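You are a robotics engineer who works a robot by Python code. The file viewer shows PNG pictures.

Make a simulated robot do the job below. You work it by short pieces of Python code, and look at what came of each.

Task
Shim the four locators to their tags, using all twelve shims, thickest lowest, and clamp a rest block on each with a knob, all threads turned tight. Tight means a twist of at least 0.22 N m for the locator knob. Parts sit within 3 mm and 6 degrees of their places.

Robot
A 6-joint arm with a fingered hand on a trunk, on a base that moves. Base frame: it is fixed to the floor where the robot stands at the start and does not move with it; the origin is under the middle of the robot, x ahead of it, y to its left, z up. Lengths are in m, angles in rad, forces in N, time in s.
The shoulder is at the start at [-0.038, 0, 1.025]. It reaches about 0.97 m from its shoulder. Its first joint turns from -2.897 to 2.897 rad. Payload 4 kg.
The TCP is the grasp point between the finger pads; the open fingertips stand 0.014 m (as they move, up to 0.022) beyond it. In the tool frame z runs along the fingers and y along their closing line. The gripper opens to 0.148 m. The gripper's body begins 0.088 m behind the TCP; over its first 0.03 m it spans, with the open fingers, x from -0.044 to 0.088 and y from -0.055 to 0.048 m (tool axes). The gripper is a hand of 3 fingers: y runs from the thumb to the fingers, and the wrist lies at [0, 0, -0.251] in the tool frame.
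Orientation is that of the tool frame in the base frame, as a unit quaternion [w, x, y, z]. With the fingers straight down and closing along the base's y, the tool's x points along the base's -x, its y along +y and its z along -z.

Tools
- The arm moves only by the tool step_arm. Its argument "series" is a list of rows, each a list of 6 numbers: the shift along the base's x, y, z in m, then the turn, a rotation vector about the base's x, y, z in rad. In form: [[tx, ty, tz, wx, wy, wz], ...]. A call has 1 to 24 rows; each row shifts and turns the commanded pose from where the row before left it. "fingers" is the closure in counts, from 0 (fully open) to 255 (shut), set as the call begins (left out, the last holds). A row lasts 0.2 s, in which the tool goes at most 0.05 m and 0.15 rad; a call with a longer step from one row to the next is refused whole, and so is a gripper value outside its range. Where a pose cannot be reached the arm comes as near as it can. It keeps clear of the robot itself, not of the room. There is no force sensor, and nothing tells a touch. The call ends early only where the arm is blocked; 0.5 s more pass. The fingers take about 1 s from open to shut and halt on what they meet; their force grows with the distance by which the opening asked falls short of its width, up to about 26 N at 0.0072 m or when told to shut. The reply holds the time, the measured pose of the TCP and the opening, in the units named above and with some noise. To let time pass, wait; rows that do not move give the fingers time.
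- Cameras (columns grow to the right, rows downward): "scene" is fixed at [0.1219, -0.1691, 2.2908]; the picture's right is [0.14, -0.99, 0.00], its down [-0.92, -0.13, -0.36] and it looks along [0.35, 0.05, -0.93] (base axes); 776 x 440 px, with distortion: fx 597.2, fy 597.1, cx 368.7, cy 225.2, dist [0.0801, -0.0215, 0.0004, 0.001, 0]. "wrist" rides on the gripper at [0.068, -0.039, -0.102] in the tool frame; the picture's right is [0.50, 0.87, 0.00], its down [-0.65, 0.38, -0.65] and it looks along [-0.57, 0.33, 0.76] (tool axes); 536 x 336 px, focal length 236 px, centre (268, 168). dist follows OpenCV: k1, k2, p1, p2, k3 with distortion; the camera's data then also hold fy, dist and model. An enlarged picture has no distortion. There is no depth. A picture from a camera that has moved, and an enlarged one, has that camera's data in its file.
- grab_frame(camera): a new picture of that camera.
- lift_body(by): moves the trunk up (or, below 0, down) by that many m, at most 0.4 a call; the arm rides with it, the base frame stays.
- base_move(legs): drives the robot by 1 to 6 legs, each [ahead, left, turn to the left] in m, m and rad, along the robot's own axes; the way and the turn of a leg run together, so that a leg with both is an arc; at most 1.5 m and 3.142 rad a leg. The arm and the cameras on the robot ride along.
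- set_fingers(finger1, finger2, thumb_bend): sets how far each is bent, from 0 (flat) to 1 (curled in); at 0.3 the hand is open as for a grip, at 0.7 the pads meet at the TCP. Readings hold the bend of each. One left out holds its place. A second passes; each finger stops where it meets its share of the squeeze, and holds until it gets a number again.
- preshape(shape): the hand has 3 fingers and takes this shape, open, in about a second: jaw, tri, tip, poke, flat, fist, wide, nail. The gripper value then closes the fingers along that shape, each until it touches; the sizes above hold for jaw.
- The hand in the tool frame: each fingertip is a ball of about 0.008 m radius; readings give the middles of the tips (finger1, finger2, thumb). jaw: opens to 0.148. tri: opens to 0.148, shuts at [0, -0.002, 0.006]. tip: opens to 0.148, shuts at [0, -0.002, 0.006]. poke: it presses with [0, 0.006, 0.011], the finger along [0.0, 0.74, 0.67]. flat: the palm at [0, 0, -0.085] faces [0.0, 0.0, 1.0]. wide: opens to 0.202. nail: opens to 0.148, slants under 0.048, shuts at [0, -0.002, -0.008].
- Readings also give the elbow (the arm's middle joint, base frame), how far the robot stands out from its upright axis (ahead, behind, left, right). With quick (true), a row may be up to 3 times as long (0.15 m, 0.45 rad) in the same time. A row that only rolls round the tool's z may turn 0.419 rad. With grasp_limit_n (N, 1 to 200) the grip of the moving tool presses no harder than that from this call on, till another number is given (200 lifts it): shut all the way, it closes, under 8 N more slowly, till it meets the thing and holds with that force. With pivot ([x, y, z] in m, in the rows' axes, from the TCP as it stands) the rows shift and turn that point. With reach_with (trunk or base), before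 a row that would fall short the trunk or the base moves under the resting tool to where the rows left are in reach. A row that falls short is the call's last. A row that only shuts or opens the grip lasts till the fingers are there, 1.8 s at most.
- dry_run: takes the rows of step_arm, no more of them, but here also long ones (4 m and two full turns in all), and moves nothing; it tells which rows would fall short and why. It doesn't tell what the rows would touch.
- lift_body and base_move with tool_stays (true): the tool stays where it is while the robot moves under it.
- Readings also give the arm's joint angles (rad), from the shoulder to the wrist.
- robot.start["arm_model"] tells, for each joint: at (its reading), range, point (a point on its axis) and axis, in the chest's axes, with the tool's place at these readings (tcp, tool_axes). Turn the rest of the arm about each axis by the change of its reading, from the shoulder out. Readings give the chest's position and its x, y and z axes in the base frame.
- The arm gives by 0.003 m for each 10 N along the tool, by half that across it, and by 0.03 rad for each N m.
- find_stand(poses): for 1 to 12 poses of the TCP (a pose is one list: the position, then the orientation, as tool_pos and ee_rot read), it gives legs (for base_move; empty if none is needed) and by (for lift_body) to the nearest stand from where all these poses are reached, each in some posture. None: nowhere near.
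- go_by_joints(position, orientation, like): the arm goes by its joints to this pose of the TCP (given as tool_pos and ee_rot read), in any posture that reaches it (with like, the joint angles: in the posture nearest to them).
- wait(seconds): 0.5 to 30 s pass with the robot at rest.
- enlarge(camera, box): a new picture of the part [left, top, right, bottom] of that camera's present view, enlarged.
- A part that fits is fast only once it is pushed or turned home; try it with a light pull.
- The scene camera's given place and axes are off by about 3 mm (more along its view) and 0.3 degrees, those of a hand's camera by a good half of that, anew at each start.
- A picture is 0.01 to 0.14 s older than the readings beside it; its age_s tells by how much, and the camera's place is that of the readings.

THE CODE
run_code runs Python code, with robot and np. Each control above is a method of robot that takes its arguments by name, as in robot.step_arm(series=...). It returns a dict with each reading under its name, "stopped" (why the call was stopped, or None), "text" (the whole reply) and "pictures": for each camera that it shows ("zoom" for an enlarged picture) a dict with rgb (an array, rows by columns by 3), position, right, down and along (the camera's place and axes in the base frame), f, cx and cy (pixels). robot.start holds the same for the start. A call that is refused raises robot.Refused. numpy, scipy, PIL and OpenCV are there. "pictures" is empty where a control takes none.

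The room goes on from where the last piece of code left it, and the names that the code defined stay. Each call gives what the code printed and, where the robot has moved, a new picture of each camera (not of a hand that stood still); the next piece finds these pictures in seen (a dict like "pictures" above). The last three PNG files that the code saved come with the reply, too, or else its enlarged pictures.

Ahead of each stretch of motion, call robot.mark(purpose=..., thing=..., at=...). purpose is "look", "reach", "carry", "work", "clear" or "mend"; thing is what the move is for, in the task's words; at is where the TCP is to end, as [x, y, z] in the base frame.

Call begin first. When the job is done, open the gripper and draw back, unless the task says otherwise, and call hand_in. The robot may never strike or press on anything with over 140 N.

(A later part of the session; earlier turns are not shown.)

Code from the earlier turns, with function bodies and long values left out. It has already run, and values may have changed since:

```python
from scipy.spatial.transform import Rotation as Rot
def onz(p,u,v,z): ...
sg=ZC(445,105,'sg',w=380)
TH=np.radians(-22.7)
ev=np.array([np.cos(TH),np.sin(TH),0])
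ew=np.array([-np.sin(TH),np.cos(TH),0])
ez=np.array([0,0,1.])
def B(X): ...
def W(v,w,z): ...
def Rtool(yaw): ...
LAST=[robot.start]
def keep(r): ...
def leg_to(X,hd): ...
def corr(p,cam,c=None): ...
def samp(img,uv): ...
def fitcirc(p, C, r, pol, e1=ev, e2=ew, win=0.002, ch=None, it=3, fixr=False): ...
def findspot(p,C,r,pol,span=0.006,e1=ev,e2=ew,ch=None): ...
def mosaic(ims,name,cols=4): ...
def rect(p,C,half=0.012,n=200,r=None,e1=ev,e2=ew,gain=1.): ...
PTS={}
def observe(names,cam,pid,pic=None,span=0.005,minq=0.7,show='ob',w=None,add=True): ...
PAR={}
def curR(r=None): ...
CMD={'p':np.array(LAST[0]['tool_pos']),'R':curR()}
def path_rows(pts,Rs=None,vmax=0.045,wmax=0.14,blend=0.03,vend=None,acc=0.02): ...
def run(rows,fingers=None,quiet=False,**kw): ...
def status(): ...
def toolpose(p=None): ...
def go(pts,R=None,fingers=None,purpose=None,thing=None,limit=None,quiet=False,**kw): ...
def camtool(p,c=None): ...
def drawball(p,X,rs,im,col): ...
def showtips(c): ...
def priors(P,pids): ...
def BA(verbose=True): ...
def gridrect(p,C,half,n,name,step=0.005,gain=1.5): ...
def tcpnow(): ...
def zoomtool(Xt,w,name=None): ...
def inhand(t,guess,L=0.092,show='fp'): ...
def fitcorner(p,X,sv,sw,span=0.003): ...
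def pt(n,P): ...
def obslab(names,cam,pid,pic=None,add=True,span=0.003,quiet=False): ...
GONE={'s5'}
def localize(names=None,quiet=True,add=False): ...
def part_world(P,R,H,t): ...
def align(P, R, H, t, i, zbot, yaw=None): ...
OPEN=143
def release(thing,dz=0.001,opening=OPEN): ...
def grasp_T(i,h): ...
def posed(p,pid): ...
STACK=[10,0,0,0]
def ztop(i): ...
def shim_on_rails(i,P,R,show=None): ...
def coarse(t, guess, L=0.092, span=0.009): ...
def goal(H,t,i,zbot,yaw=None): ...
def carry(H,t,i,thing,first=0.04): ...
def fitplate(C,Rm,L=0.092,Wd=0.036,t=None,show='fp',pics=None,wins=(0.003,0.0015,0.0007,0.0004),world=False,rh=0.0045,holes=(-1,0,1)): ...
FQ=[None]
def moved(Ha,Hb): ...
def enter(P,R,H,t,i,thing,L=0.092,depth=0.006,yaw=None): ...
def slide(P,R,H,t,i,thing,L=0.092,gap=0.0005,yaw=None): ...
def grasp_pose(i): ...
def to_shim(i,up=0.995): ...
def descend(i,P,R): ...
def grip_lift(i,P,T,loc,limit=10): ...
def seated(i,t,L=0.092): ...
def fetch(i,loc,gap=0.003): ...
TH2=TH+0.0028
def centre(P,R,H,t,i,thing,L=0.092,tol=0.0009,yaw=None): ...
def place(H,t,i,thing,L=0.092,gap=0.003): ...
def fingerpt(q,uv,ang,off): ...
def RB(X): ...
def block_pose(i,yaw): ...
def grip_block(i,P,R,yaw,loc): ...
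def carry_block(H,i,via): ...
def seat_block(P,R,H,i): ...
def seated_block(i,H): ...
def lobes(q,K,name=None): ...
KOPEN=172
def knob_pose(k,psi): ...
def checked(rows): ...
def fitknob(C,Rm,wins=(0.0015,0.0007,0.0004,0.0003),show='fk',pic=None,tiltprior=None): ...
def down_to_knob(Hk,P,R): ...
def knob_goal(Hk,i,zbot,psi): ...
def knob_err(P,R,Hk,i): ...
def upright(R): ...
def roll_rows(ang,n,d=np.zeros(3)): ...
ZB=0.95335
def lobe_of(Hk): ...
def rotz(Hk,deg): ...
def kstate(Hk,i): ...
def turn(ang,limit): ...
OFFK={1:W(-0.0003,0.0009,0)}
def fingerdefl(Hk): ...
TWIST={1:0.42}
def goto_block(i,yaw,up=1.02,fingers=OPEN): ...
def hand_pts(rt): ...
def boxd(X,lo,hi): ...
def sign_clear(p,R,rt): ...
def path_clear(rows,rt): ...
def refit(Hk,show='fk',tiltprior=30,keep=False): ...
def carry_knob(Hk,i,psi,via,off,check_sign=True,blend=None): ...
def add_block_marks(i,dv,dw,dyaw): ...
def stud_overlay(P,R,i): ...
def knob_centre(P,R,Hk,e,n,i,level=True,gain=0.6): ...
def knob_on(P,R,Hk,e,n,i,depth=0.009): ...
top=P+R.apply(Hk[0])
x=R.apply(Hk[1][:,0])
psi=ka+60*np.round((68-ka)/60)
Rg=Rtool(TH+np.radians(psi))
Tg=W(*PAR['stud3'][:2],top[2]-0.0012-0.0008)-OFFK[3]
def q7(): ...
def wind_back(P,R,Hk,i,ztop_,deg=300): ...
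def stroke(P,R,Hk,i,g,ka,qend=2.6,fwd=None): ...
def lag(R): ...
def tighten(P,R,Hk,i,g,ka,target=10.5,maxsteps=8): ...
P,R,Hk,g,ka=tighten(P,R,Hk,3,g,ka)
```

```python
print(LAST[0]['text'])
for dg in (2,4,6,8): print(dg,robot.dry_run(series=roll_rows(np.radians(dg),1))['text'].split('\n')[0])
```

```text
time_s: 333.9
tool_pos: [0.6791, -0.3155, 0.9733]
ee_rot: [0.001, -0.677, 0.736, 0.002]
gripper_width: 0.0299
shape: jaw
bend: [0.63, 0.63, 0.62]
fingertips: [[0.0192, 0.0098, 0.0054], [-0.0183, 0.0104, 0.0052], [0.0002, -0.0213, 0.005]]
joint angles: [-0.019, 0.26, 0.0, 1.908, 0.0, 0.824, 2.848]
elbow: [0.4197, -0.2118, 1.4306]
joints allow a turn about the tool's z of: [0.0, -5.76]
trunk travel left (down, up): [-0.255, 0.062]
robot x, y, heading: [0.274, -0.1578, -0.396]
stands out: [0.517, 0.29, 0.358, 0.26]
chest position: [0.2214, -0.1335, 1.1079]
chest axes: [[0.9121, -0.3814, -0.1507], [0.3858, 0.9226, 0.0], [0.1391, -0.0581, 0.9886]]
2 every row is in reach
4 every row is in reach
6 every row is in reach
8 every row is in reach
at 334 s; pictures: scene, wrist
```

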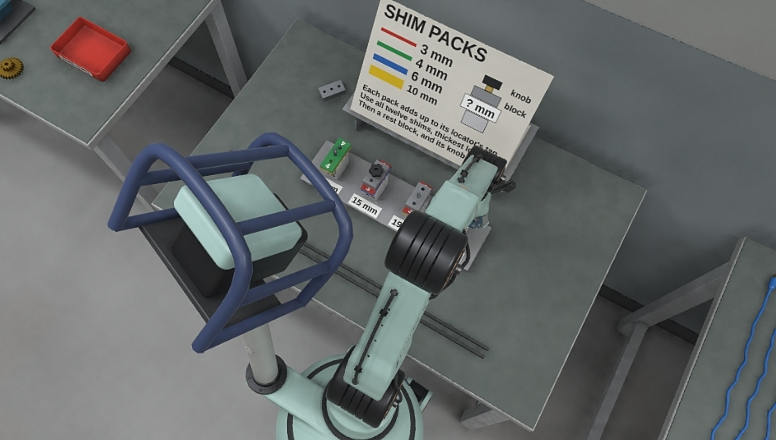

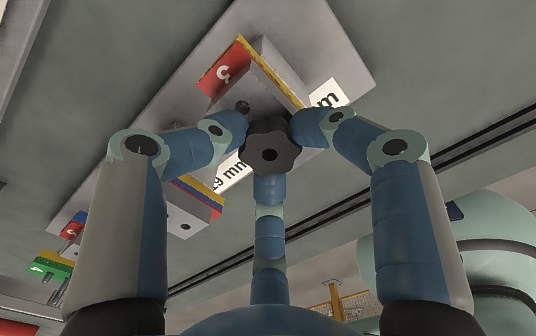

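```python
run(roll_rows(np.radians(6),2))
P,R,Hk,gap,ka=kstate(Hk,3)
def finish_knob(P,R,Hk,i):
    y0=lag(R); a0=q7(); release('knob',dz=0.0,opening=160)
    P,R,Hk,gap,ka=kstate(Hk,i); tw=(y0-lag(R))/30; print('twist from spring-back %.2f N m (joint reading %.2f)'%(tw,(q7()-a0)/0.03)); TWIST[i]=tw
    return P,R,Hk,ka
P,R,Hk,ka=finish_knob(P,R,Hk,3)
```

```text
t 334.6 tcp [748.3 -29.  973.3] err [-0.1 -1.2 -0.6] rot err [3.5 1.2 6.9] w 0.0299 tips [[19.2, 9.8, 5.4], [-18.3, 10.4, 5.2], [0.2, -21.3, 5.0]] q7 2.957
loc ['h2_-1', 'L32', 'L33'] res max 0.15 sd [0.16 0.13 0.17] corr [ 1.27 -1.2  -0.14] tcp [748.45 -27.81 973.82] vs cmd [ 0.   -0.09 -0.1 ]
knob in hand [ 0.98 -0.04 -1.75] tilt [-0.35 -0.07] lobe -11.6 n 179 inl 167 (hole 48) rms 0.036
knob bottom vs stud top [  0.22  -0.3  -14.09] top xy [ 0.24 -0.24] tilt deg [0.05 0.14]
GAP 0.22 mm, hand yaw lag 7.2 mrad, knob angle 53.3, lobe -11.6
t 336.6 tcp [748.3 -29.  973.2] err [-0.1 -1.2 -0.7] rot err [ 3.6 -0.  -0.6] w 0.0564 tips [[30.8, 17.4, 4.9], [-31.5, 17.6, 4.4], [-0.9, -35.2, 6.2]] q7 2.964
loc ['h3_1', 'h2_-1', 'L32'] res max 0.07 sd [0.11 0.12 0.15] corr [ 1.22 -0.17 -0.94] tcp [748.29 -27.85 973.77] vs cmd [-0.16 -0.13 -0.15]
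knob in hand [ 0.93 -0.04 -1.91] tilt [-0.25 -0.  ] lobe -12.8 n 180 inl 169 (hole 48) rms 0.039
knob bottom vs stud top [  0.08  -0.25 -13.97] top xy [ 0.06 -0.24] tilt deg [-0.06  0.03]
GAP 0.33 mm, hand yaw lag -0.6 mrad, knob angle 54.0, lobe -12.8
twist from spring-back 0.26 N m (joint reading 0.23)
at 337 s; pictures: scene, wrist, fk.png
```

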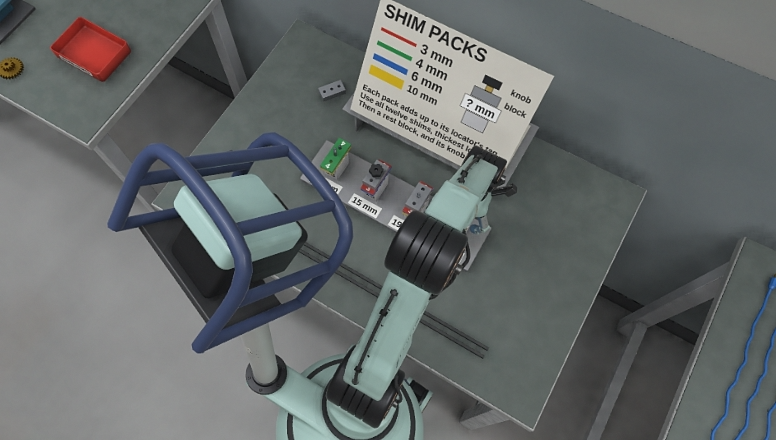

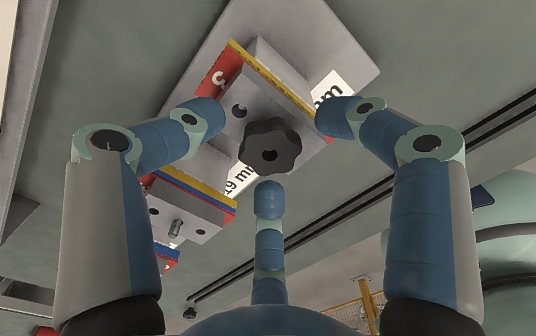

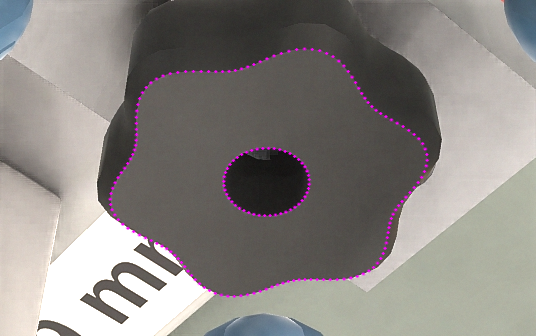

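```python
wind_back(P,R,Hk,3,ZB+0.0002+0.022,deg=180)
run([[0]*6,[0]*6,[0]*6]+roll_rows(np.radians(27),4),fingers=255,grasp_limit_n=200)
P,R,Hk,gap,ka2=kstate((np.array([0,0,-0.0015]),Hk[1]),3); print('knob turned',(ka-ka2+10)%60-10); fingerdefl(Hk)
```

```text
t 342.0 tcp [746.7 -28.  972. ] err [-1.8 -0.3 -2.2] rot err [-2.9 -1.   4.9] w 0.0302 tips [[19.4, 5.7, 5.0], [-15.5, 15.7, 5.6], [-0.4, -20.4, 4.8]] q7 0.075
loc ['L33'] res max 0.01 sd [0.24 0.28 0.59] corr [-0.77  1.25 -1.54] tcp [747.49 -28.39 973.1 ] vs cmd [-0.96 -0.67 -1.05]
knob in hand [ 0.29  0.71 -2.65] tilt [-0.07  0.  ] lobe -22.9 n 189 inl 182 (hole 48) rms 0.036
knob bottom vs stud top [ -0.22   0.36 -13.91] top xy [-0.24  0.39] tilt deg [-0.06  0.1 ]
GAP 0.40 mm, hand yaw lag 4.9 mrad, knob angle 50.1, lobe -22.9
knob turned 3.832623771742746
finger side deflection mm [-4.8 -5.8 -0.4] mean -3.67 radial [19.8 21.8 21.1]
at 342 s; pictures: scene, wrist, fk.png
```

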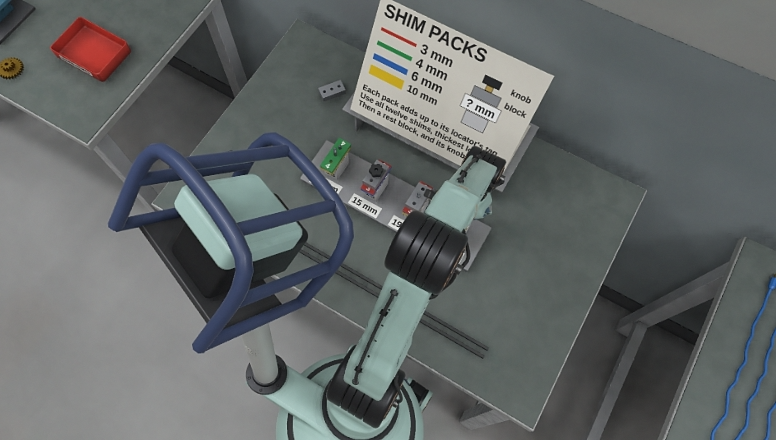

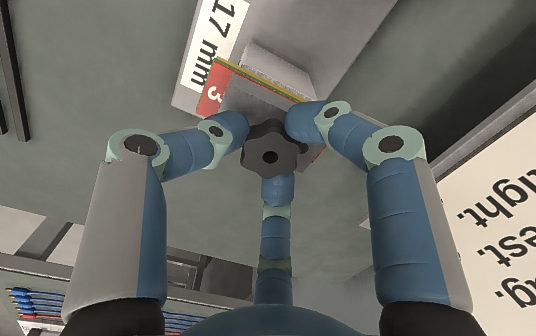

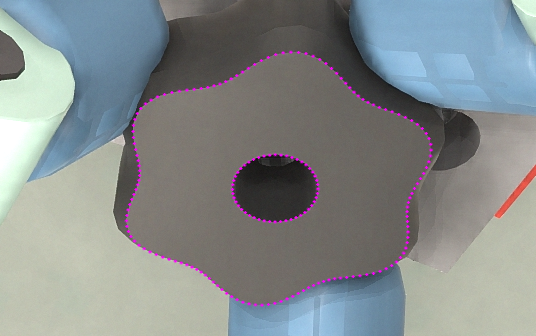

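```python
run(roll_rows(np.radians(10),4))
P,R,Hk,gap,ka2=kstate(Hk,3); print('knob turned',(ka-ka2+10)%60-10); fingerdefl(Hk)
```

```text
t 343.6 tcp [746.9 -27.4 972.3] err [-1.5  0.3 -1.9] rot err [-0.9  1.1 16.8] w 0.0303 tips [[18.3, 9.6, 4.5], [-18.3, 10.5, 5.3], [-0.4, -20.4, 4.8]] q7 0.236
loc ['L31', 'L33'] res max 0.06 sd [0.15 0.14 0.38] corr [-0.05  0.4   0.86] tcp [747.73 -27.79 973.3 ] vs cmd [-0.72 -0.07 -0.85]
knob in hand [-0.31  0.58 -2.36] tilt [-0.08 -0.02] lobe -18.6 n 189 inl 180 (hole 48) rms 0.038
knob bottom vs stud top [ -0.22   0.32 -13.99] top xy [-0.21  0.31] tilt deg [ 0.02 -0.03]
GAP 0.31 mm, hand yaw lag 16.7 mrad, knob angle 36.6, lobe -18.6
knob turned 17.387313876573685
finger side deflection mm [-0.8  0.1 -0.4] mean -0.39 radial [20.7 20.5 21. ]
at 344 s; pictures: scene, wrist, fk.png
```

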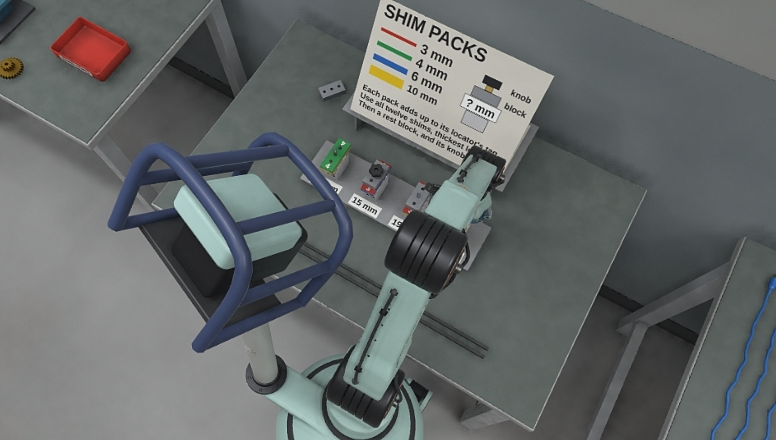

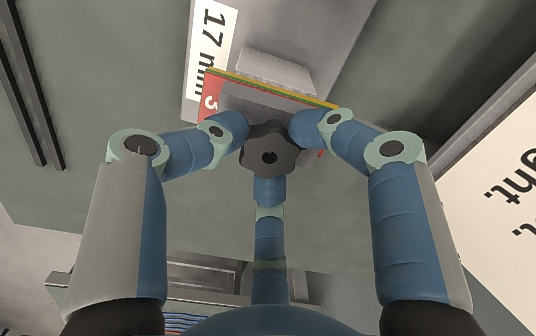

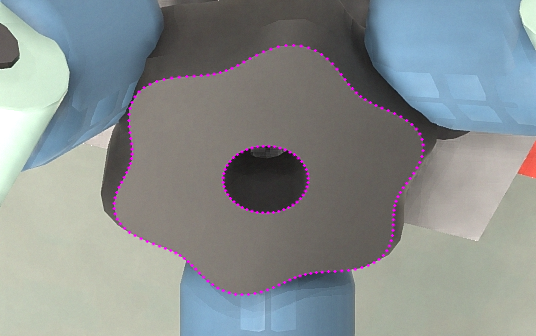

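```python
P,R,Hk,ka=finish_knob(P,R,Hk,3); GONE.add('stud3')
sc=corr(sg,'scene'); print('shelf left corner',B(onz(sc,180,222,0.9505)),'sign',B(onz(sc,197,221,0.957)))
def try_pose(X,Rg):
    rv=(Rg*CMD['R'].inv()).as_rotvec(); d=X-CMD['p']
    return robot.dry_run(series=[[0,0,0.06,0,0,0],[d[0],d[1],d[2]+0.12-0.06,*map(float,rv)],[0,0,-0.12,0,0,0]])['text'].split('\n')[0]
D=W(0,0.37,0)
for nm,(X,Rg) in dict(k0=knob_pose(0,45),k1=knob_pose(1,19),b0=block_pose(0,PAR['b0'][2])).items(): print(nm,try_pose(X-D,Rg))
```

```text
t 345.6 tcp [748.9 -28.  973.1] err [ 0.5 -0.2 -1.1] rot err [-2.1  1.5  3.6] w 0.0563 tips [[31.9, 18.3, 5.4], [-30.8, 17.5, 6.1], [-0.2, -35.0, 4.3]] q7 0.251
loc ['h3_-1'] res max 0.02 sd [0.17 0.34 0.57] corr [-1.18  0.27 -0.91] tcp [747.69 -28.22 973.81] vs cmd [-0.75 -0.5  -0.34]
knob in hand [-0.15  0.54 -1.86] tilt [-0.05 -0.05] lobe -19.9 n 188 inl 178 (hole 48) rms 0.037
knob bottom vs stud top [ -0.26   0.   -13.99] top xy [-0.25  0.04] tilt deg [0.03 0.08]
GAP 0.32 mm, hand yaw lag 3.6 mrad, knob angle 37.1, lobe -19.9
twist from spring-back 0.44 N m (joint reading 0.50)
shelf left corner [0.8622 0.3806 0.9505] sign [0.871  0.3607 0.957 ]
k0 every row is in reach
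k1 every row is in reach
b0 every row is in reach
at 346 s; pictures: scene, wrist, fk.png
```

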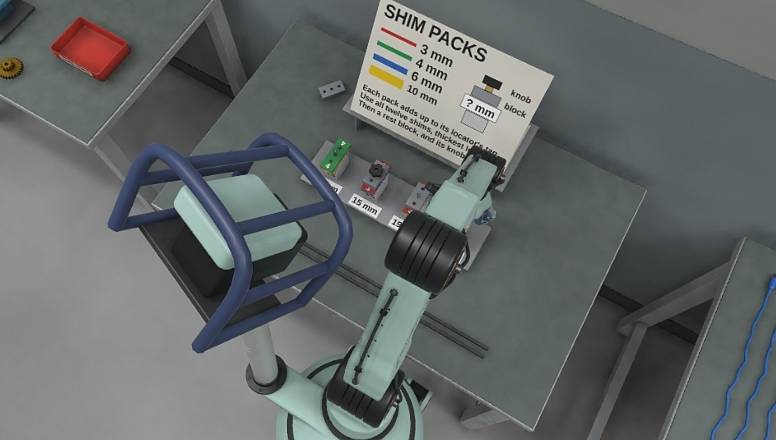

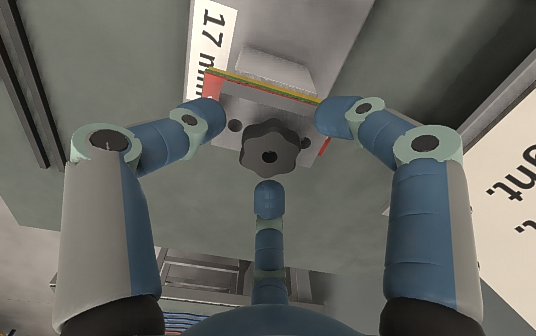

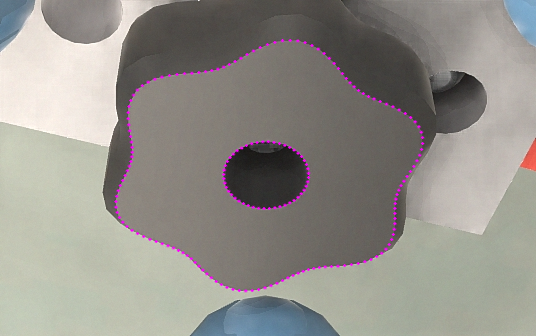

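```python
yaw=PAR['b0'][2]; T,Rg=block_pose(0,yaw); p=CMD['p'].copy()
rows=checked(path_rows([p+ez*0.055,W(0.755,0.11,1.025)],Rg,blend=[0.03],acc=0.017)); print(len(rows),path_clear(rows,0.04).round())
robot.mark(purpose='reach',thing='rest block',at=[float(a) for a in T])
run(rows,fingers=OPEN)
x,y,h=LAST[0]['robot x, y, heading']; print(B([x,y,0]))
r=keep(robot.base_move(legs=[leg_to(W(0.312,0.33,0),TH)])); print(r['text']); print(B([*r['robot x, y, heading'][:2],0]))
```

```text
11 [76. 85. 94. 93. 88. 83. 79. 76. 73. 71. 70.]
t 348.4 tcp [ 753.   109.6 1026.2] err [-2.  -0.4  1.2] rot err [ 1.7 -5.   2.5] w 0.0664 tips [[35.2, 20.1, 6.3], [-34.7, 19.6, 6.0], [-0.1, -41.3, 4.5]] q7 -0.6
[ 0.3137 -0.0398  0.    ]
time_s: 352.2
tool_pos: [0.8773, 0.1473, 1.0253]
ee_rot: [0.001, 0.486, 0.874, 0.001]
gripper_width: 0.0664
shape: jaw
bend: [0.53, 0.53, 0.52]
fingertips: [[0.0352, 0.0201, 0.0063], [-0.0347, 0.0196, 0.006], [-0.0001, -0.0413, 0.0045]]
joint angles: [-0.325, 0.257, 0.0, 1.749, -0.056, 0.99, -0.6]
elbow: [0.5675, 0.1624, 1.4351]
trunk travel left (down, up): [-0.255, 0.062]
robot x, y, heading: [0.417, 0.182, -0.4]
stands out: [0.514, 0.29, 0.357, 0.26]
chest position: [0.3607, 0.2024, 1.108]
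chest axes: [[0.9119, -0.3818, -0.1506], [0.3863, 0.9224, 0.0007], [0.1386, -0.0588, 0.9886]]
[0.3145 0.3288 0.    ]
at 352 s; pictures: scene, wrist
```

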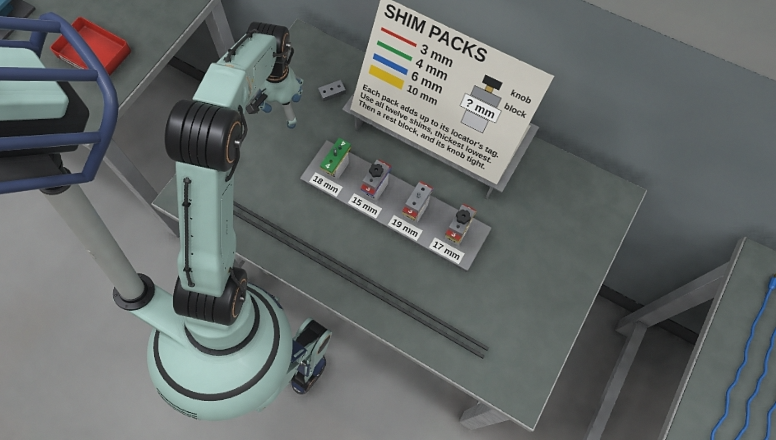

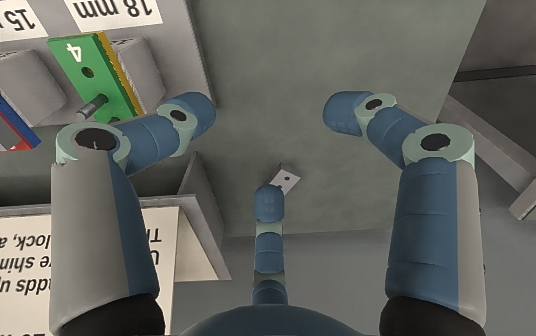

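```python
P,R=localize(); CMD['p']=P-W(-0.0012,-0.0003,0.0008); CMD['R']=Rot.from_rotvec([0,0,-0.002])*CMD['R']
print('rot err',B((R*CMD['R'].inv()).as_rotvec())*1000)
rows=checked(path_rows([W(0.92,0.485,0.95),T+ez*0.028],Rg,blend=[0.05],acc=0.016,vend=0.006)); c=path_clear(rows,0.04); print(c.round()); assert c.min()>10
run(rows); P,R=localize()
H,ok=grip_block(0,P,R,yaw,0)
```

```text
loc ['L01', 'L02', 'L11'] res max 0.05 sd [0.14 0.24 0.36] corr [-0.01  0.62 -0.1 ] tcp [ 752.11  474.   1026.9 ] vs cmd [ -2.89 364.     1.9 ]
rot err [ 3.3667 -2.8572  4.61  ]
[113.  99.  84.  62.  50.  42.  36.  35.  36.]
t 354.3 tcp [953.7 482.1 883.9] err [-1.8  0.2 -1.5] rot err [ 1.5 -1.4  2.3] w 0.0663 tips [[35.2, 20.1, 6.3], [-35.6, 20.5, 5.7], [-0.1, -41.3, 4.5]] q7 -0.71
loc ['b0_-1', 'b0_0', 'b0_1'] res max 0.03 sd [0.19 0.14 0.37] corr [-0.08  0.33 -0.43] tcp [954.3  482.72 884.67] vs cmd [-1.27  0.78 -0.73]
t 355.3 tcp [955.  482.1 855.9] err [-1.6  0.8 -1.2] rot err [ 3.5 -5.2  4.8] w 0.0663 tips [[35.2, 20.1, 6.3], [-35.6, 20.5, 5.7], [-0.1, -41.3, 4.5]] q7 -0.71
loc ['b0_-1', 'b0_0', 'b0_1'] res max 0.03 sd [0.21 0.15 0.32] corr [-0.17  1.17 -0.59] tcp [956.43 482.83 856.6 ] vs cmd [-0.16  1.52 -0.5 ]
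grasp err [ 0.86  0.89 -0.8 ]
t 357.0 tcp [954.8 481.9 855.6] err [-1.8  0.6 -1.5] rot err [ 3.6 -5.3  4.7] w 0.045 tips [[17.9, 12.6, 3.9], [-17.8, 13.1, 3.6], [0.2, -34.9, 4.4]] q7 -0.71
in hand [ -0.11 -10.65  -2.11] rot deg [ 0.13  0.01 -0.19] n 390 inl 384 (holes 219) rms 0.027 bias [ 0.02 -0.01]
t 358.0 tcp [956.5 482.  870.1] err [-0.1  0.6  1. ] rot err [ 3.6 -6.2  2.6] w 0.042 tips [[14.0, 9.5, 2.6], [-14.0, 11.8, 4.0], [-0.3, -35.6, 6.0]] q7 -0.712
in hand [ -0.05 -12.85  -1.53] rot deg [-2.03  0.77 -0.53] n 377 inl 364 (holes 215) rms 0.028 bias [ 0.03 -0.01]
held True
at 358 s; pictures: scene, wrist, fp.png
```

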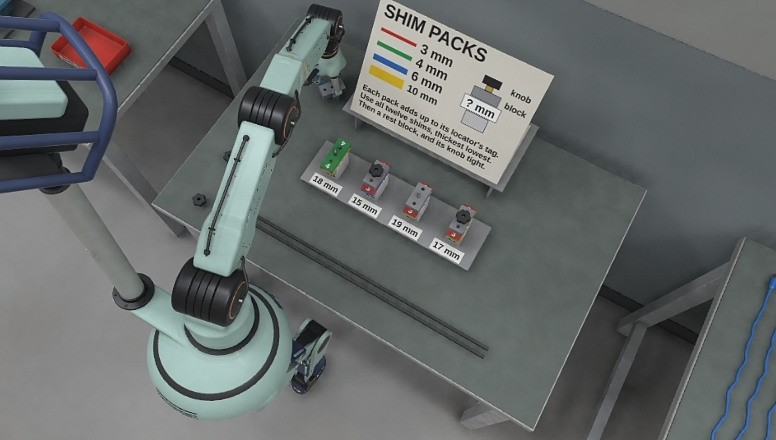

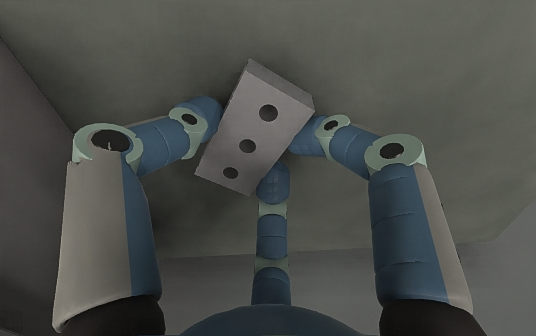

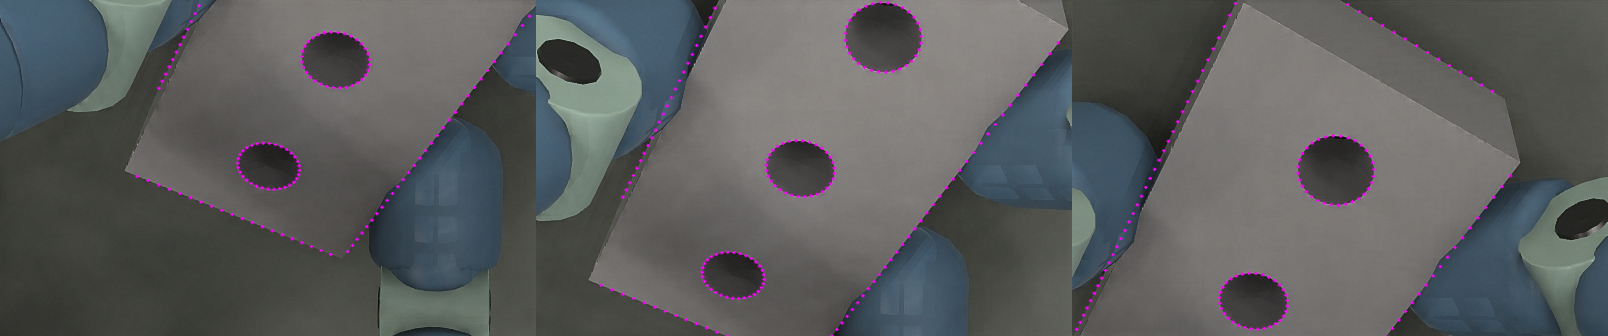

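```python
OFFL=W(-0.0008,0.0003,0.0005)
via=[W(0.92,0.487,0.93),W(0.79,0.45,1.02)]
Pt,Rt=goal(H,18,0,PAR['stud0'][2]+0.004); c=path_clear(path_rows(via+[Pt+ez*0.02,Pt],Rt,blend=[0.04,0.04,0.018],acc=0.014,vend=0.003),0.035); print(c.round()); assert c.min()>12
P,R,H=carry_block(H,0,via)
align(P,R,H,18,0,0.97); P,R=localize(quiet=False)
```

```text
[38. 37. 41. 43. 56. 82. 82. 74. 76. 73. 72.]
t 360.5 tcp [746.7 343.2 987. ] err [-2.  -0.9  0.1] rot err [9.2 1.1 3.3] w 0.0425 tips [[12.1, 11.1, 1.8], [-11.6, 10.9, 1.4], [-0.1, -35.1, 6.4]] q7 -1.484
loc ['L00', 'L01'] res max 0.04 sd [0.15 0.17 0.53] corr [-0.36 -0.32 -1.12] tcp [747.93 343.47 987.86] vs cmd [-0.8  -0.71  0.95]
in hand [ -0.27 -12.4   -1.88] rot deg [-3.06  0.46 -0.15] n 377 inl 354 (holes 215) rms 0.027 bias [ 0.03 -0.02]
moved on the way 0.61 mm 1.15 deg 11 rows
part underside vs stud top [ 0.34 -0.07  4.68] rot err deg [ 1.57 -0.26 -0.18]
stud0 d [-2.5   2.15] r 3.30 q 0.50 REJ
L00 [0.3  0.63] 0.02 
L01 [0.53 0.67] 0.02 

loc ['L00', 'L01'] res max 0.04 sd [0.15 0.17 0.53] corr [-0.36 -0.31 -1.14] tcp [747.93 343.48 987.84] vs cmd [-0.8  -0.7   0.94]
at 361 s; pictures: scene, wrist, fp.png
```

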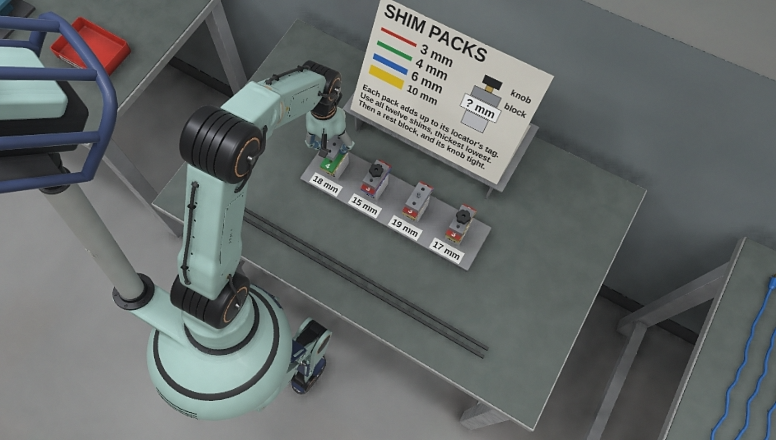

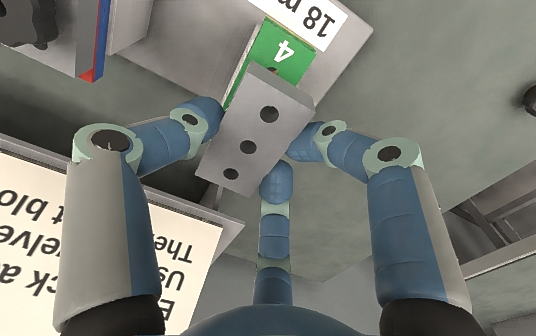

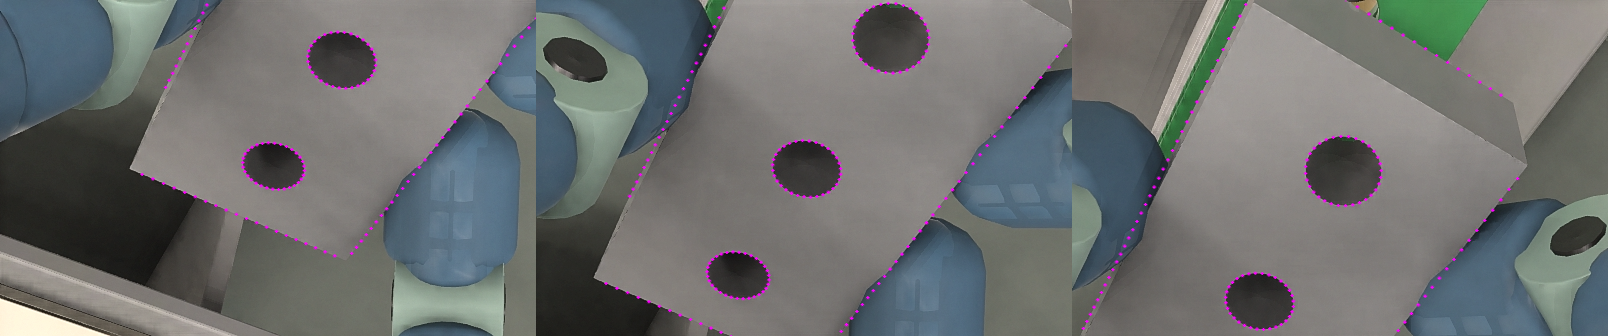

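```python
bot,_=part_world(P,R,H,18); Pt,Rt=align(P,R,H,18,0,PAR['stud0'][2]+0.0025); d=Pt-CMD['p']; rv=(Rt*CMD['R'].inv()).as_rotvec()
run([[*map(float,d),*map(float,rv*0.85)]]); P,R=localize(); H=inhand(18,H,0.068)
P,R,H,gap=seat_block(P,R,H,0)
assert gap<0.002
release('rest block',dz=0.0)
assert seated_block(0,H); STACK[0]+=18
```

```text
part underside vs stud top [ 0.34 -0.06  4.66] rot err deg [ 1.57 -0.26 -0.18]
t 361.2 tcp [749.1 344.4 986.1] err [ 0.7 -0.3  1.7] rot err [ 0.5 -3.7  6.6] w 0.0425 tips [[12.1, 11.1, 1.8], [-11.6, 10.9, 1.4], [-0.1, -35.1, 6.4]] q7 -1.442
loc ['L00', 'L01'] res max 0.02 sd [0.14 0.17 0.51] corr [-0.08 -0.23  0.38] tcp [748.37 344.72 985.72] vs cmd [-0.05  0.06  1.3 ]
in hand [ -0.27 -12.4   -1.86] rot deg [-3.07  0.47 -0.15] n 379 inl 354 (holes 215) rms 0.028 bias [ 0.03 -0.01]
part underside vs stud top [0.87 0.69 2.92] rot err deg [-0.26 -0.31  0.17]
t 361.7 tcp [747.3 344.5 983.2] err [-0.5  0.5 -0.4] rot err [ 5.  -1.2  2.2] w 0.0425 tips [[12.1, 11.1, 1.8], [-11.6, 10.9, 1.4], [-0.1, -35.1, 6.4]] q7 -1.447
loc ['L00', 'L01'] res max 0.02 sd [0.14 0.17 0.51] corr [-0.28  0.34 -0.08] tcp [747.15 344.45 983.51] vs cmd [-0.59  0.47 -0.05]
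in hand [ -0.29 -12.4   -1.84] rot deg [-3.07  0.45 -0.15] n 376 inl 350 (holes 215) rms 0.028 bias [ 0.03 -0.01]
part underside vs stud top [-0.54  0.55  0.57] rot err deg [ 0.26  0.13 -0.25]
t 363.0 tcp [747.  344.  975.9] err [-1.2  0.5 -1. ] rot err [ 0.1 -3.4  5. ] w 0.0423 tips [[12.1, 11.1, 1.8], [-10.6, 10.8, 1.6], [-0.1, -35.1, 6.4]] q7 -1.443
loc ['L00', 'L01'] res max 0.05 sd [0.15 0.18 0.57] corr [1.41 0.14 0.29] tcp [747.39 344.7  976.18] vs cmd [-0.81  1.2  -0.75]
in hand [ -0.27 -12.41  -1.85] rot deg [-3.09  0.48 -0.15] n 377 inl 353 (holes 215) rms 0.027 bias [ 0.03 -0.01]
moved in hand 0.02 mm 0.03 deg
part underside vs stud top [-0.17  0.65 -6.63] rot err deg [-0.26 -0.11  0.16]
t 364.6 tcp [746.5 343.5 950.2] err [-2.   0.7 -1.6] rot err [ 6.8 -1.8 -0.1] w 0.0415 tips [[12.1, 11.1, 1.8], [-12.2, 11.7, 1.3], [0.5, -36.2, 6.9]] q7 -1.443
loc ['L00', 'L01'] res max 0.04 sd [0.16 0.2  0.62] corr [-0.19  0.95 -0.12] tcp [747.71 344.15 951.31] vs cmd [-0.71  1.37 -0.52]
in hand [  0.02 -12.53  -2.07] rot deg [-1.06  0.85 -0.23] n 351 inl 257 (holes 176) rms 0.047 bias [0.01 0.1 ]
moved in hand 0.39 mm 2.07 deg gap to seat 0.38 xy [-0.41 -0.47]
t 365.8 tcp [746.5 343.4 950.2] err [-1.9  0.6 -1.6] rot err [ 4.1 -3.3  2.8] w 0.0654 tips [[34.9, 19.7, 5.8], [-34.6, 19.9, 5.2], [-0.1, -40.5, 6.1]] q7 -1.442
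loc ['L00', 'L01'] res max 0.04 sd [0.16 0.21 0.64] corr [-0.17  1.07 -0.09] tcp [747.78 344.18 951.34] vs cmd [-0.65  1.4  -0.49]
SEAT error mm [-0.12 -0.03 -0.1 ] deg [-1.69  0.44  0.08] n 389 inl 331 (holes 168) rms 0.053 bias [0.01 0.08]
at 366 s; pictures: scene, wrist, fp.png
```

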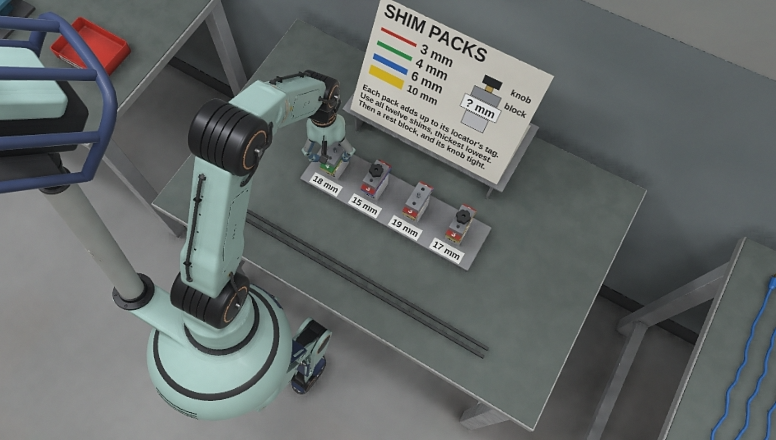

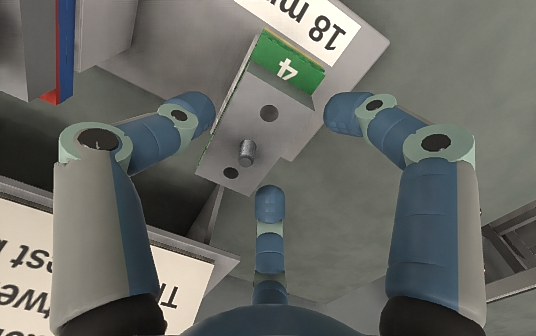

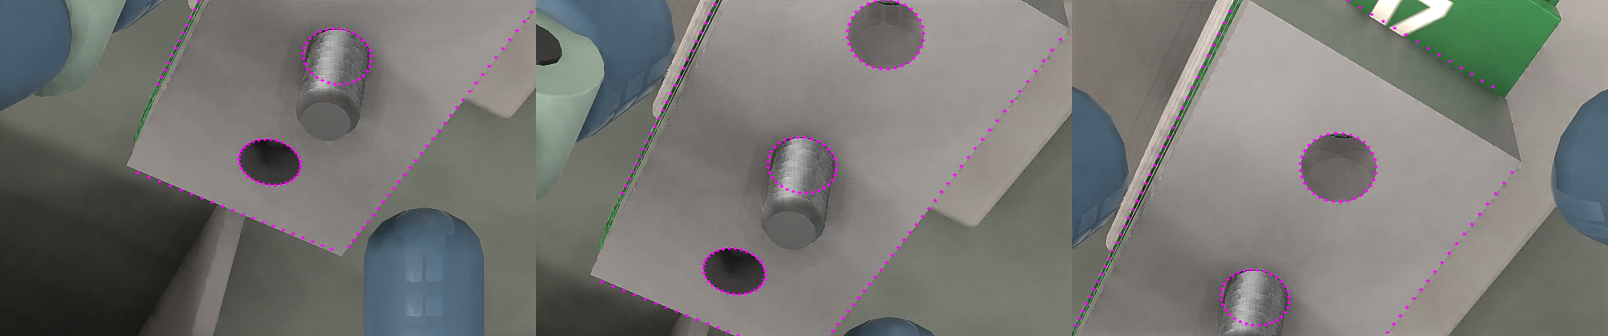

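```python
P,R=localize(); st=PAR['stud0']
Hl=(R.inv().apply(W(st[0]-0.0001,st[1]+0.0003,0.9534)-P),R.inv().as_matrix()@Rot.from_rotvec([0,0,TH2+np.pi]).as_matrix())
print(seated_block(0,Hl))
```

```text
loc ['L00', 'L01'] res max 0.04 sd [0.16 0.21 0.64] corr [-0.17  1.06 -0.09] tcp [747.78 344.17 951.34] vs cmd [-0.65  1.4  -0.49]
loc ['L00', 'L01'] res max 0.04 sd [0.16 0.21 0.64] corr [-0.17  1.07 -0.09] tcp [747.78 344.18 951.34] vs cmd [-0.65  1.4  -0.49]
SEAT error mm [ 0.19  0.08 -0.61] deg [-0.97  0.04 -0.07] n 396 inl 343 (holes 189) rms 0.046 bias [0.01 0.07]
True
at 366 s; pictures: fp.png
```

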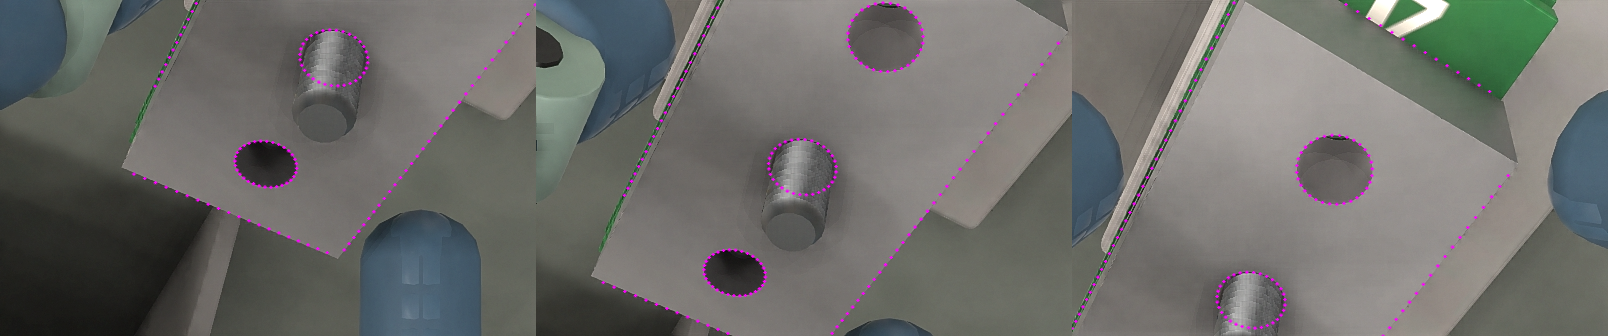

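```python
add_block_marks(0,0.1,0.2,0.0)
def fetch_knob(k,psi,up=1.01):
    T,Rg=knob_pose(k,psi); p=CMD['p'].copy(); pb=B(p); b=B(T)
    rows=path_rows([W(pb[0],pb[1],up+0.012),W(0.3*pb[0]+0.7*b[0],0.25*pb[1]+0.75*b[1],up),T+ez*0.075,T+ez*0.03],Rg,blend=[0.03,0.07,0.035],acc=0.017,vend=0.006,wmax=0.125)
    rv=np.sum(rows,axis=0)[3:]; n=len(rows); wts=np.array([0,0.3]+[1]*(n-4)+[0.7,0.3],float); wts/=wts.sum()
    if np.linalg.norm(rv)*wts.max()<0.149:
        for q_,w_ in zip(rows,wts): q_[3:]=(rv*w_).tolist()
    checked(rows); assert path_clear(rows,0.04).min()>10
    robot.mark(purpose='reach',thing='knob',at=[float(a) for a in T]); run(rows,fingers=155)
    P,R=localize(); Hk=refit((R.inv().apply(PTS[f'k{k}'][0]-P),np.diag([1.,-1,-1]))); assert FQ[0][0]>120
    d=down_to_knob(Hk,P,R); d[:2]*=0.75; dR=Rot.from_rotvec(R.apply([0,0,1])*np.radians(lobe_of(Hk)))
    go([CMD['p']+d],dR*CMD['R'],168,'reach','knob',acc=0.012,vend=0.004)
    P,R=localize(); Hk=refit((R.inv().apply(PTS[f'k{k}'][0]-P),Hk[1])); assert np.linalg.norm(Hk[0][:2])<0.0025 and abs(Hk[0][2]+0.001)<0.002
    GONE.add(f'k{k}')
    run([[0]*6,[0]*6],fingers=255,grasp_limit_n=12)
    Hk=refit(Hk,show=None); z1=Hk[0][2]
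    robot.mark(purpose='carry',thing='knob',at=[float(a) for a in CMD['p']+ez*0.015])
    run([[0,0,0.002,0,0,0],[0,0,0.005,0,0,0],[0,0,0.008,0,0,0]])
    Hk=refit(Hk,tiltprior=None); assert FQ[0][0]>120 and Hk[0][2]<z1+0.002
    return Hk
Hk=fetch_knob(1,19)
pb=B(CMD['p'])
P,R,Hk,e,n=carry_knob(Hk,0,62,[W(pb[0],pb[1],1.02)],W(-0.0006,0.0008,0.0),blend=[0.07])
stud_overlay(P,R,0)
```

```text
t 368.7 tcp [628.1 596.8 892.4] err [-2.5  1.1  1.2] rot err [3.9 2.8 8.6] w 0.0579 tips [[31.8, 17.5, 6.1], [-32.5, 17.6, 5.8], [-0.6, -37.9, 6.4]] q7 -1.105
loc ['k1'] res max 0.01 sd [0.32 0.19 0.57] corr [ 0.48 -1.14 -0.52] tcp [628.82 597.73 893.17] vs cmd [-1.83  2.01  1.95]
knob in hand [-0.51 -2.95 29.72] tilt [0.07 0.18] lobe 0.5 n 182 inl 167 (hole 48) rms 0.037
t 369.8 tcp [629.7 592.3 859.3] err [-2.  -1.5  0. ] rot err [3.5 3.3 5.5] w 0.0514 tips [[28.4, 16.9, 6.5], [-28.9, 16.5, 6.9], [0.2, -32.8, 6.2]] q7 -1.089
loc ['k1'] res max 0.02 sd [0.54 0.3  0.76] corr [ 0.57 -0.37 -0.02] tcp [630.43 593.62 860.42] vs cmd [-1.27 -0.21  1.15]
knob in hand [-0.52  1.72 -2.4 ] tilt [-0.01  0.12] lobe -0.1 n 184 inl 174 (hole 48) rms 0.040
t 371.3 tcp [629.8 592.6 859.3] err [-1.9 -1.3  0. ] rot err [3.6 2.9 5.6] w 0.0293 tips [[17.7, 9.8, 4.9], [-20.0, 12.2, 6.1], [-0.1, -20.8, 5.8]] q7 -1.089
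knob in hand [-1.61  0.98 -3.29] tilt [-1.41  0.43] lobe -0.2 n 175 inl 163 (hole 48) rms 0.039
t 372.4 tcp [630.8 594.5 876. ] err [-0.9  0.7  1.7] rot err [4.3 1.7 6.6] w 0.0293 tips [[17.7, 9.8, 4.9], [-20.0, 12.2, 6.1], [-0.1, -20.8, 5.8]] q7 -1.098
knob in hand [-1.59  1.03 -3.28] tilt [-1.32  0.44] lobe -0.3 n 175 inl 169 (hole 48) rms 0.041
clear [251. 250. 252. 251. 231. 200. 168. 139. 117.  99.  84.  76.  75.]
t 375.2 tcp [747.1 328.7 990.5] err [-1.5 -0.4  0.4] rot err [1.2 3.4 3.8] w 0.0295 tips [[17.9, 10.8, 5.2], [-20.0, 12.2, 6.1], [0.2, -20.8, 4.5]] q7 -2.691
loc ['L02', 'L03'] res max 0.01 sd [0.15 0.18 0.54] corr [ 1.72 -0.23 -0.69] tcp [748.34 329.11 990.81] vs cmd [-0.31  0.03  0.74]
knob in hand [-1.83  1.5  -3.21] tilt [-1.05  0.72] lobe 0.7 n 188 inl 183 (hole 48) rms 0.036
knob bottom vs stud top [ 0.06 -0.27  4.68] top xy [-0.01 -0.34] tilt deg [-0.18 -0.17]
at 375 s; pictures: scene, wrist, fk.png, g.png
```

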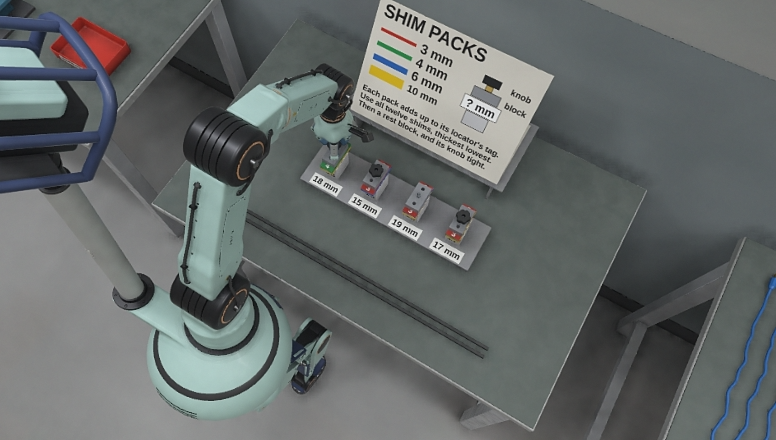

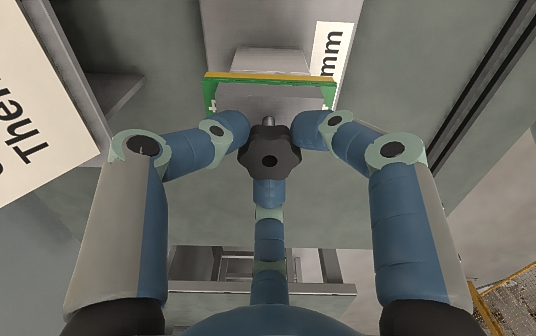

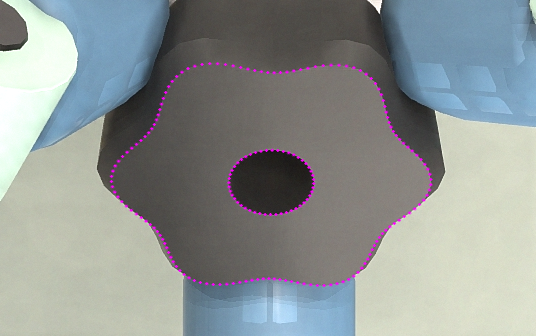

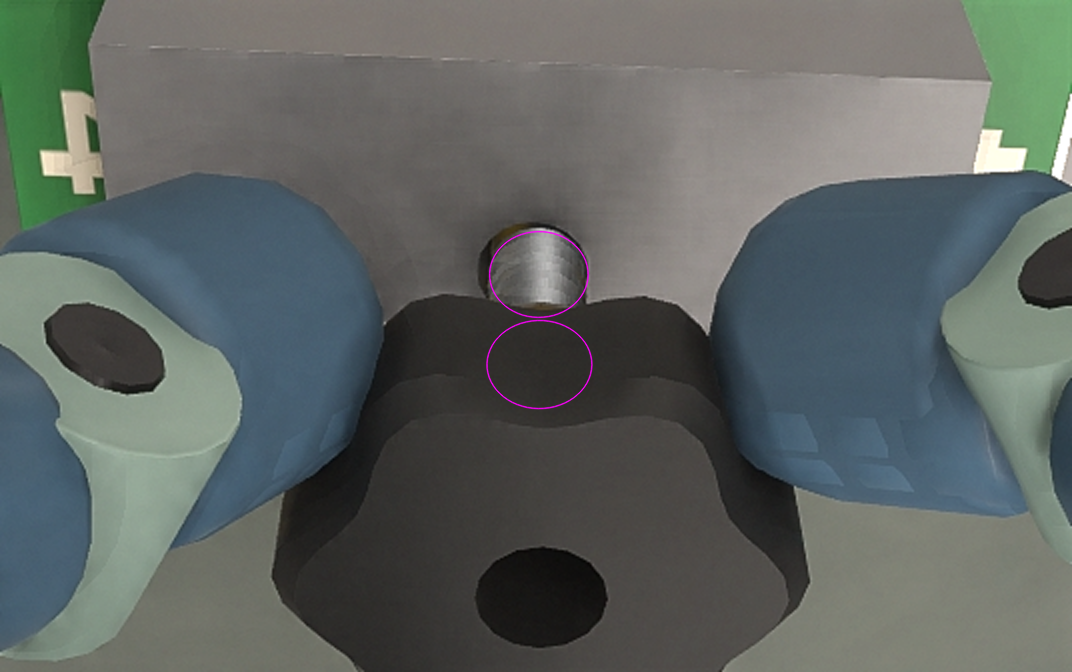

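```python
P,R,Hk,e,n=knob_on(P,R,Hk,e,n,0)
assert e[2]<-0.008 and np.linalg.norm(n[:2])<0.008
def first_stroke(P,R,Hk,i,qend=2.6):
    st=W(*PAR[f'stud{i}']); dR=upright(R); ang=qend-q7(); n=int(np.ceil(ang/0.415))
    off=P-CMD['p']; c=P-st; c[2]=0
    robot.mark(purpose='work',thing='knob',at=[float(a) for a in W(*PAR[f'stud{i}'][:2],P[2]-0.005)])
    R1=dR*CMD['R']; z=R1.apply([0,0,1])
    pos=[Rot.from_rotvec(-ez*ang*k/n).apply(c)*(0.8-0.3*k/n) for k in range(n+1)]
    head=[[*map(float,pos[0]-c),*map(float,dR.as_rotvec())]]
    try:
        run(head+[[*map(float,pos[k+1]-pos[k]-ez*0.00125*ang/(2*np.pi)/n),*map(float,z*ang/n)] for k in range(n)],fingers=255,grasp_limit_n=200)
    except robot.Refused as ex:
        print('refused',ex)
        run([[*map(float,-c*0.7),*map(float,dR.as_rotvec())]]+[[0,0,float(-0.00125*ang/(2*np.pi)/n),*map(float,z*ang/n)] for k in range(n)],fingers=255,grasp_limit_n=200)
    return ang
x=R.apply(Hk[1][:,0]); ka=np.degrees(np.arctan2(x@ew,x@ev))%60; g0=PAR['stud0'][2]+e[2]-ZB; print('gap0',g0)
ang=first_stroke(P,R,Hk,0)
P,R,Hk,gap,ka2=kstate(Hk,0); d=(ka-ka2)%60; d+=60*np.round((np.degrees(ang)-8-d)/60); ka=ka2; g=g0-d/360*0.00125; print(d,g)
```

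```text
t 376.5 tcp [747.9 328.7 976.4] err [-0.7 -0.6  0. ] rot err [-0.8  2.   4.3] w 0.0295 tips [[17.9, 10.8, 5.2], [-20.0, 12.2, 6.1], [0.2, -20.8, 4.5]] q7 -2.691
loc ['L02', 'L03'] res max 0.02 sd [0.14 0.17 0.5 ] corr [-0.17 -0.64 -0.96] tcp [748.17 329.29 977.37] vs cmd [-0.43 -0.01  0.99]
knob in hand [-1.89  1.27 -3.26] tilt [-1.25  0.59] lobe 0.7 n 186 inl 182 (hole 48) rms 0.038
knob bottom vs stud top [ 0.06 -0.24 -8.7 ] top xy [ 0.05 -0.21] tilt deg [-0.05  0.06]
gap0 0.005337588535093807
t 379.7 tcp [750.  330.2 975.7] err [ 0.6 -1.   0.4] rot err [ 1.9 -3.3 -3.8] w 0.0297 tips [[17.8, 9.3, 4.4], [-21.0, 11.3, 4.7], [0.0, -20.0, 5.1]] q7 2.646
loc ['L02', 'L10', 'L11'] res max 0.04 sd [0.24 0.12 0.42] corr [ 0.08 -1.55  0.27] tcp [750.11 330.77 975.73] vs cmd [ 0.72 -0.39  0.39]
knob in hand [-1.48  1.37 -3.86] tilt [-0.07 -0.36] lobe -1.1 n 185 inl 175 (hole 48) rms 0.039
knob bottom vs stud top [ 0.31 -0.31 -9.82] top xy [ 0.3  -0.28] tilt deg [-0.03  0.09]
GAP 4.22 mm, hand yaw lag -3.7 mrad, knob angle 59.7, lobe -1.1
301.80610607444805 0.004289650666779751
at 380 s; pictures: scene, wrist, fk.png
```

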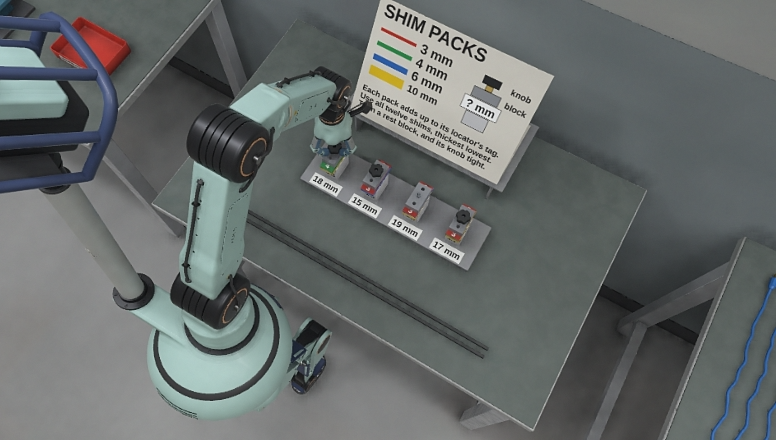

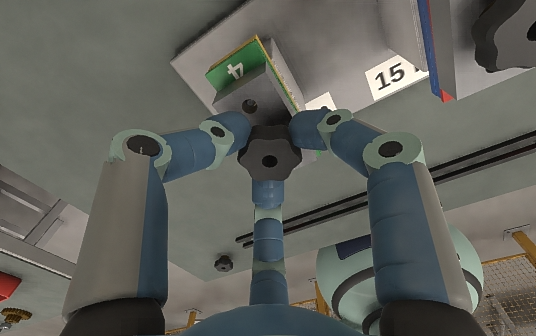

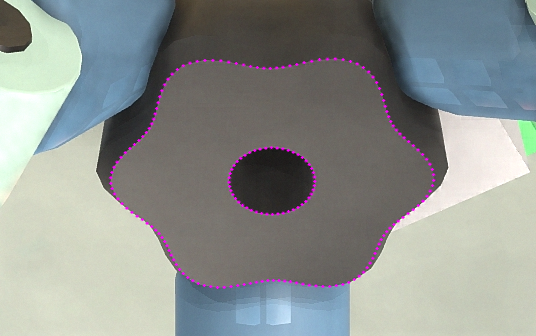

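```python
print(OFFK, g, ka, q7())
```

```text
{1: array([0.0001, 0.0009, 0.    ]), 3: array([-0.0003, -0.0007,  0.    ])} 0.004289650666779751 59.70528286371552 2.646
at 380 s; pictures: none, as the robot has not moved
```

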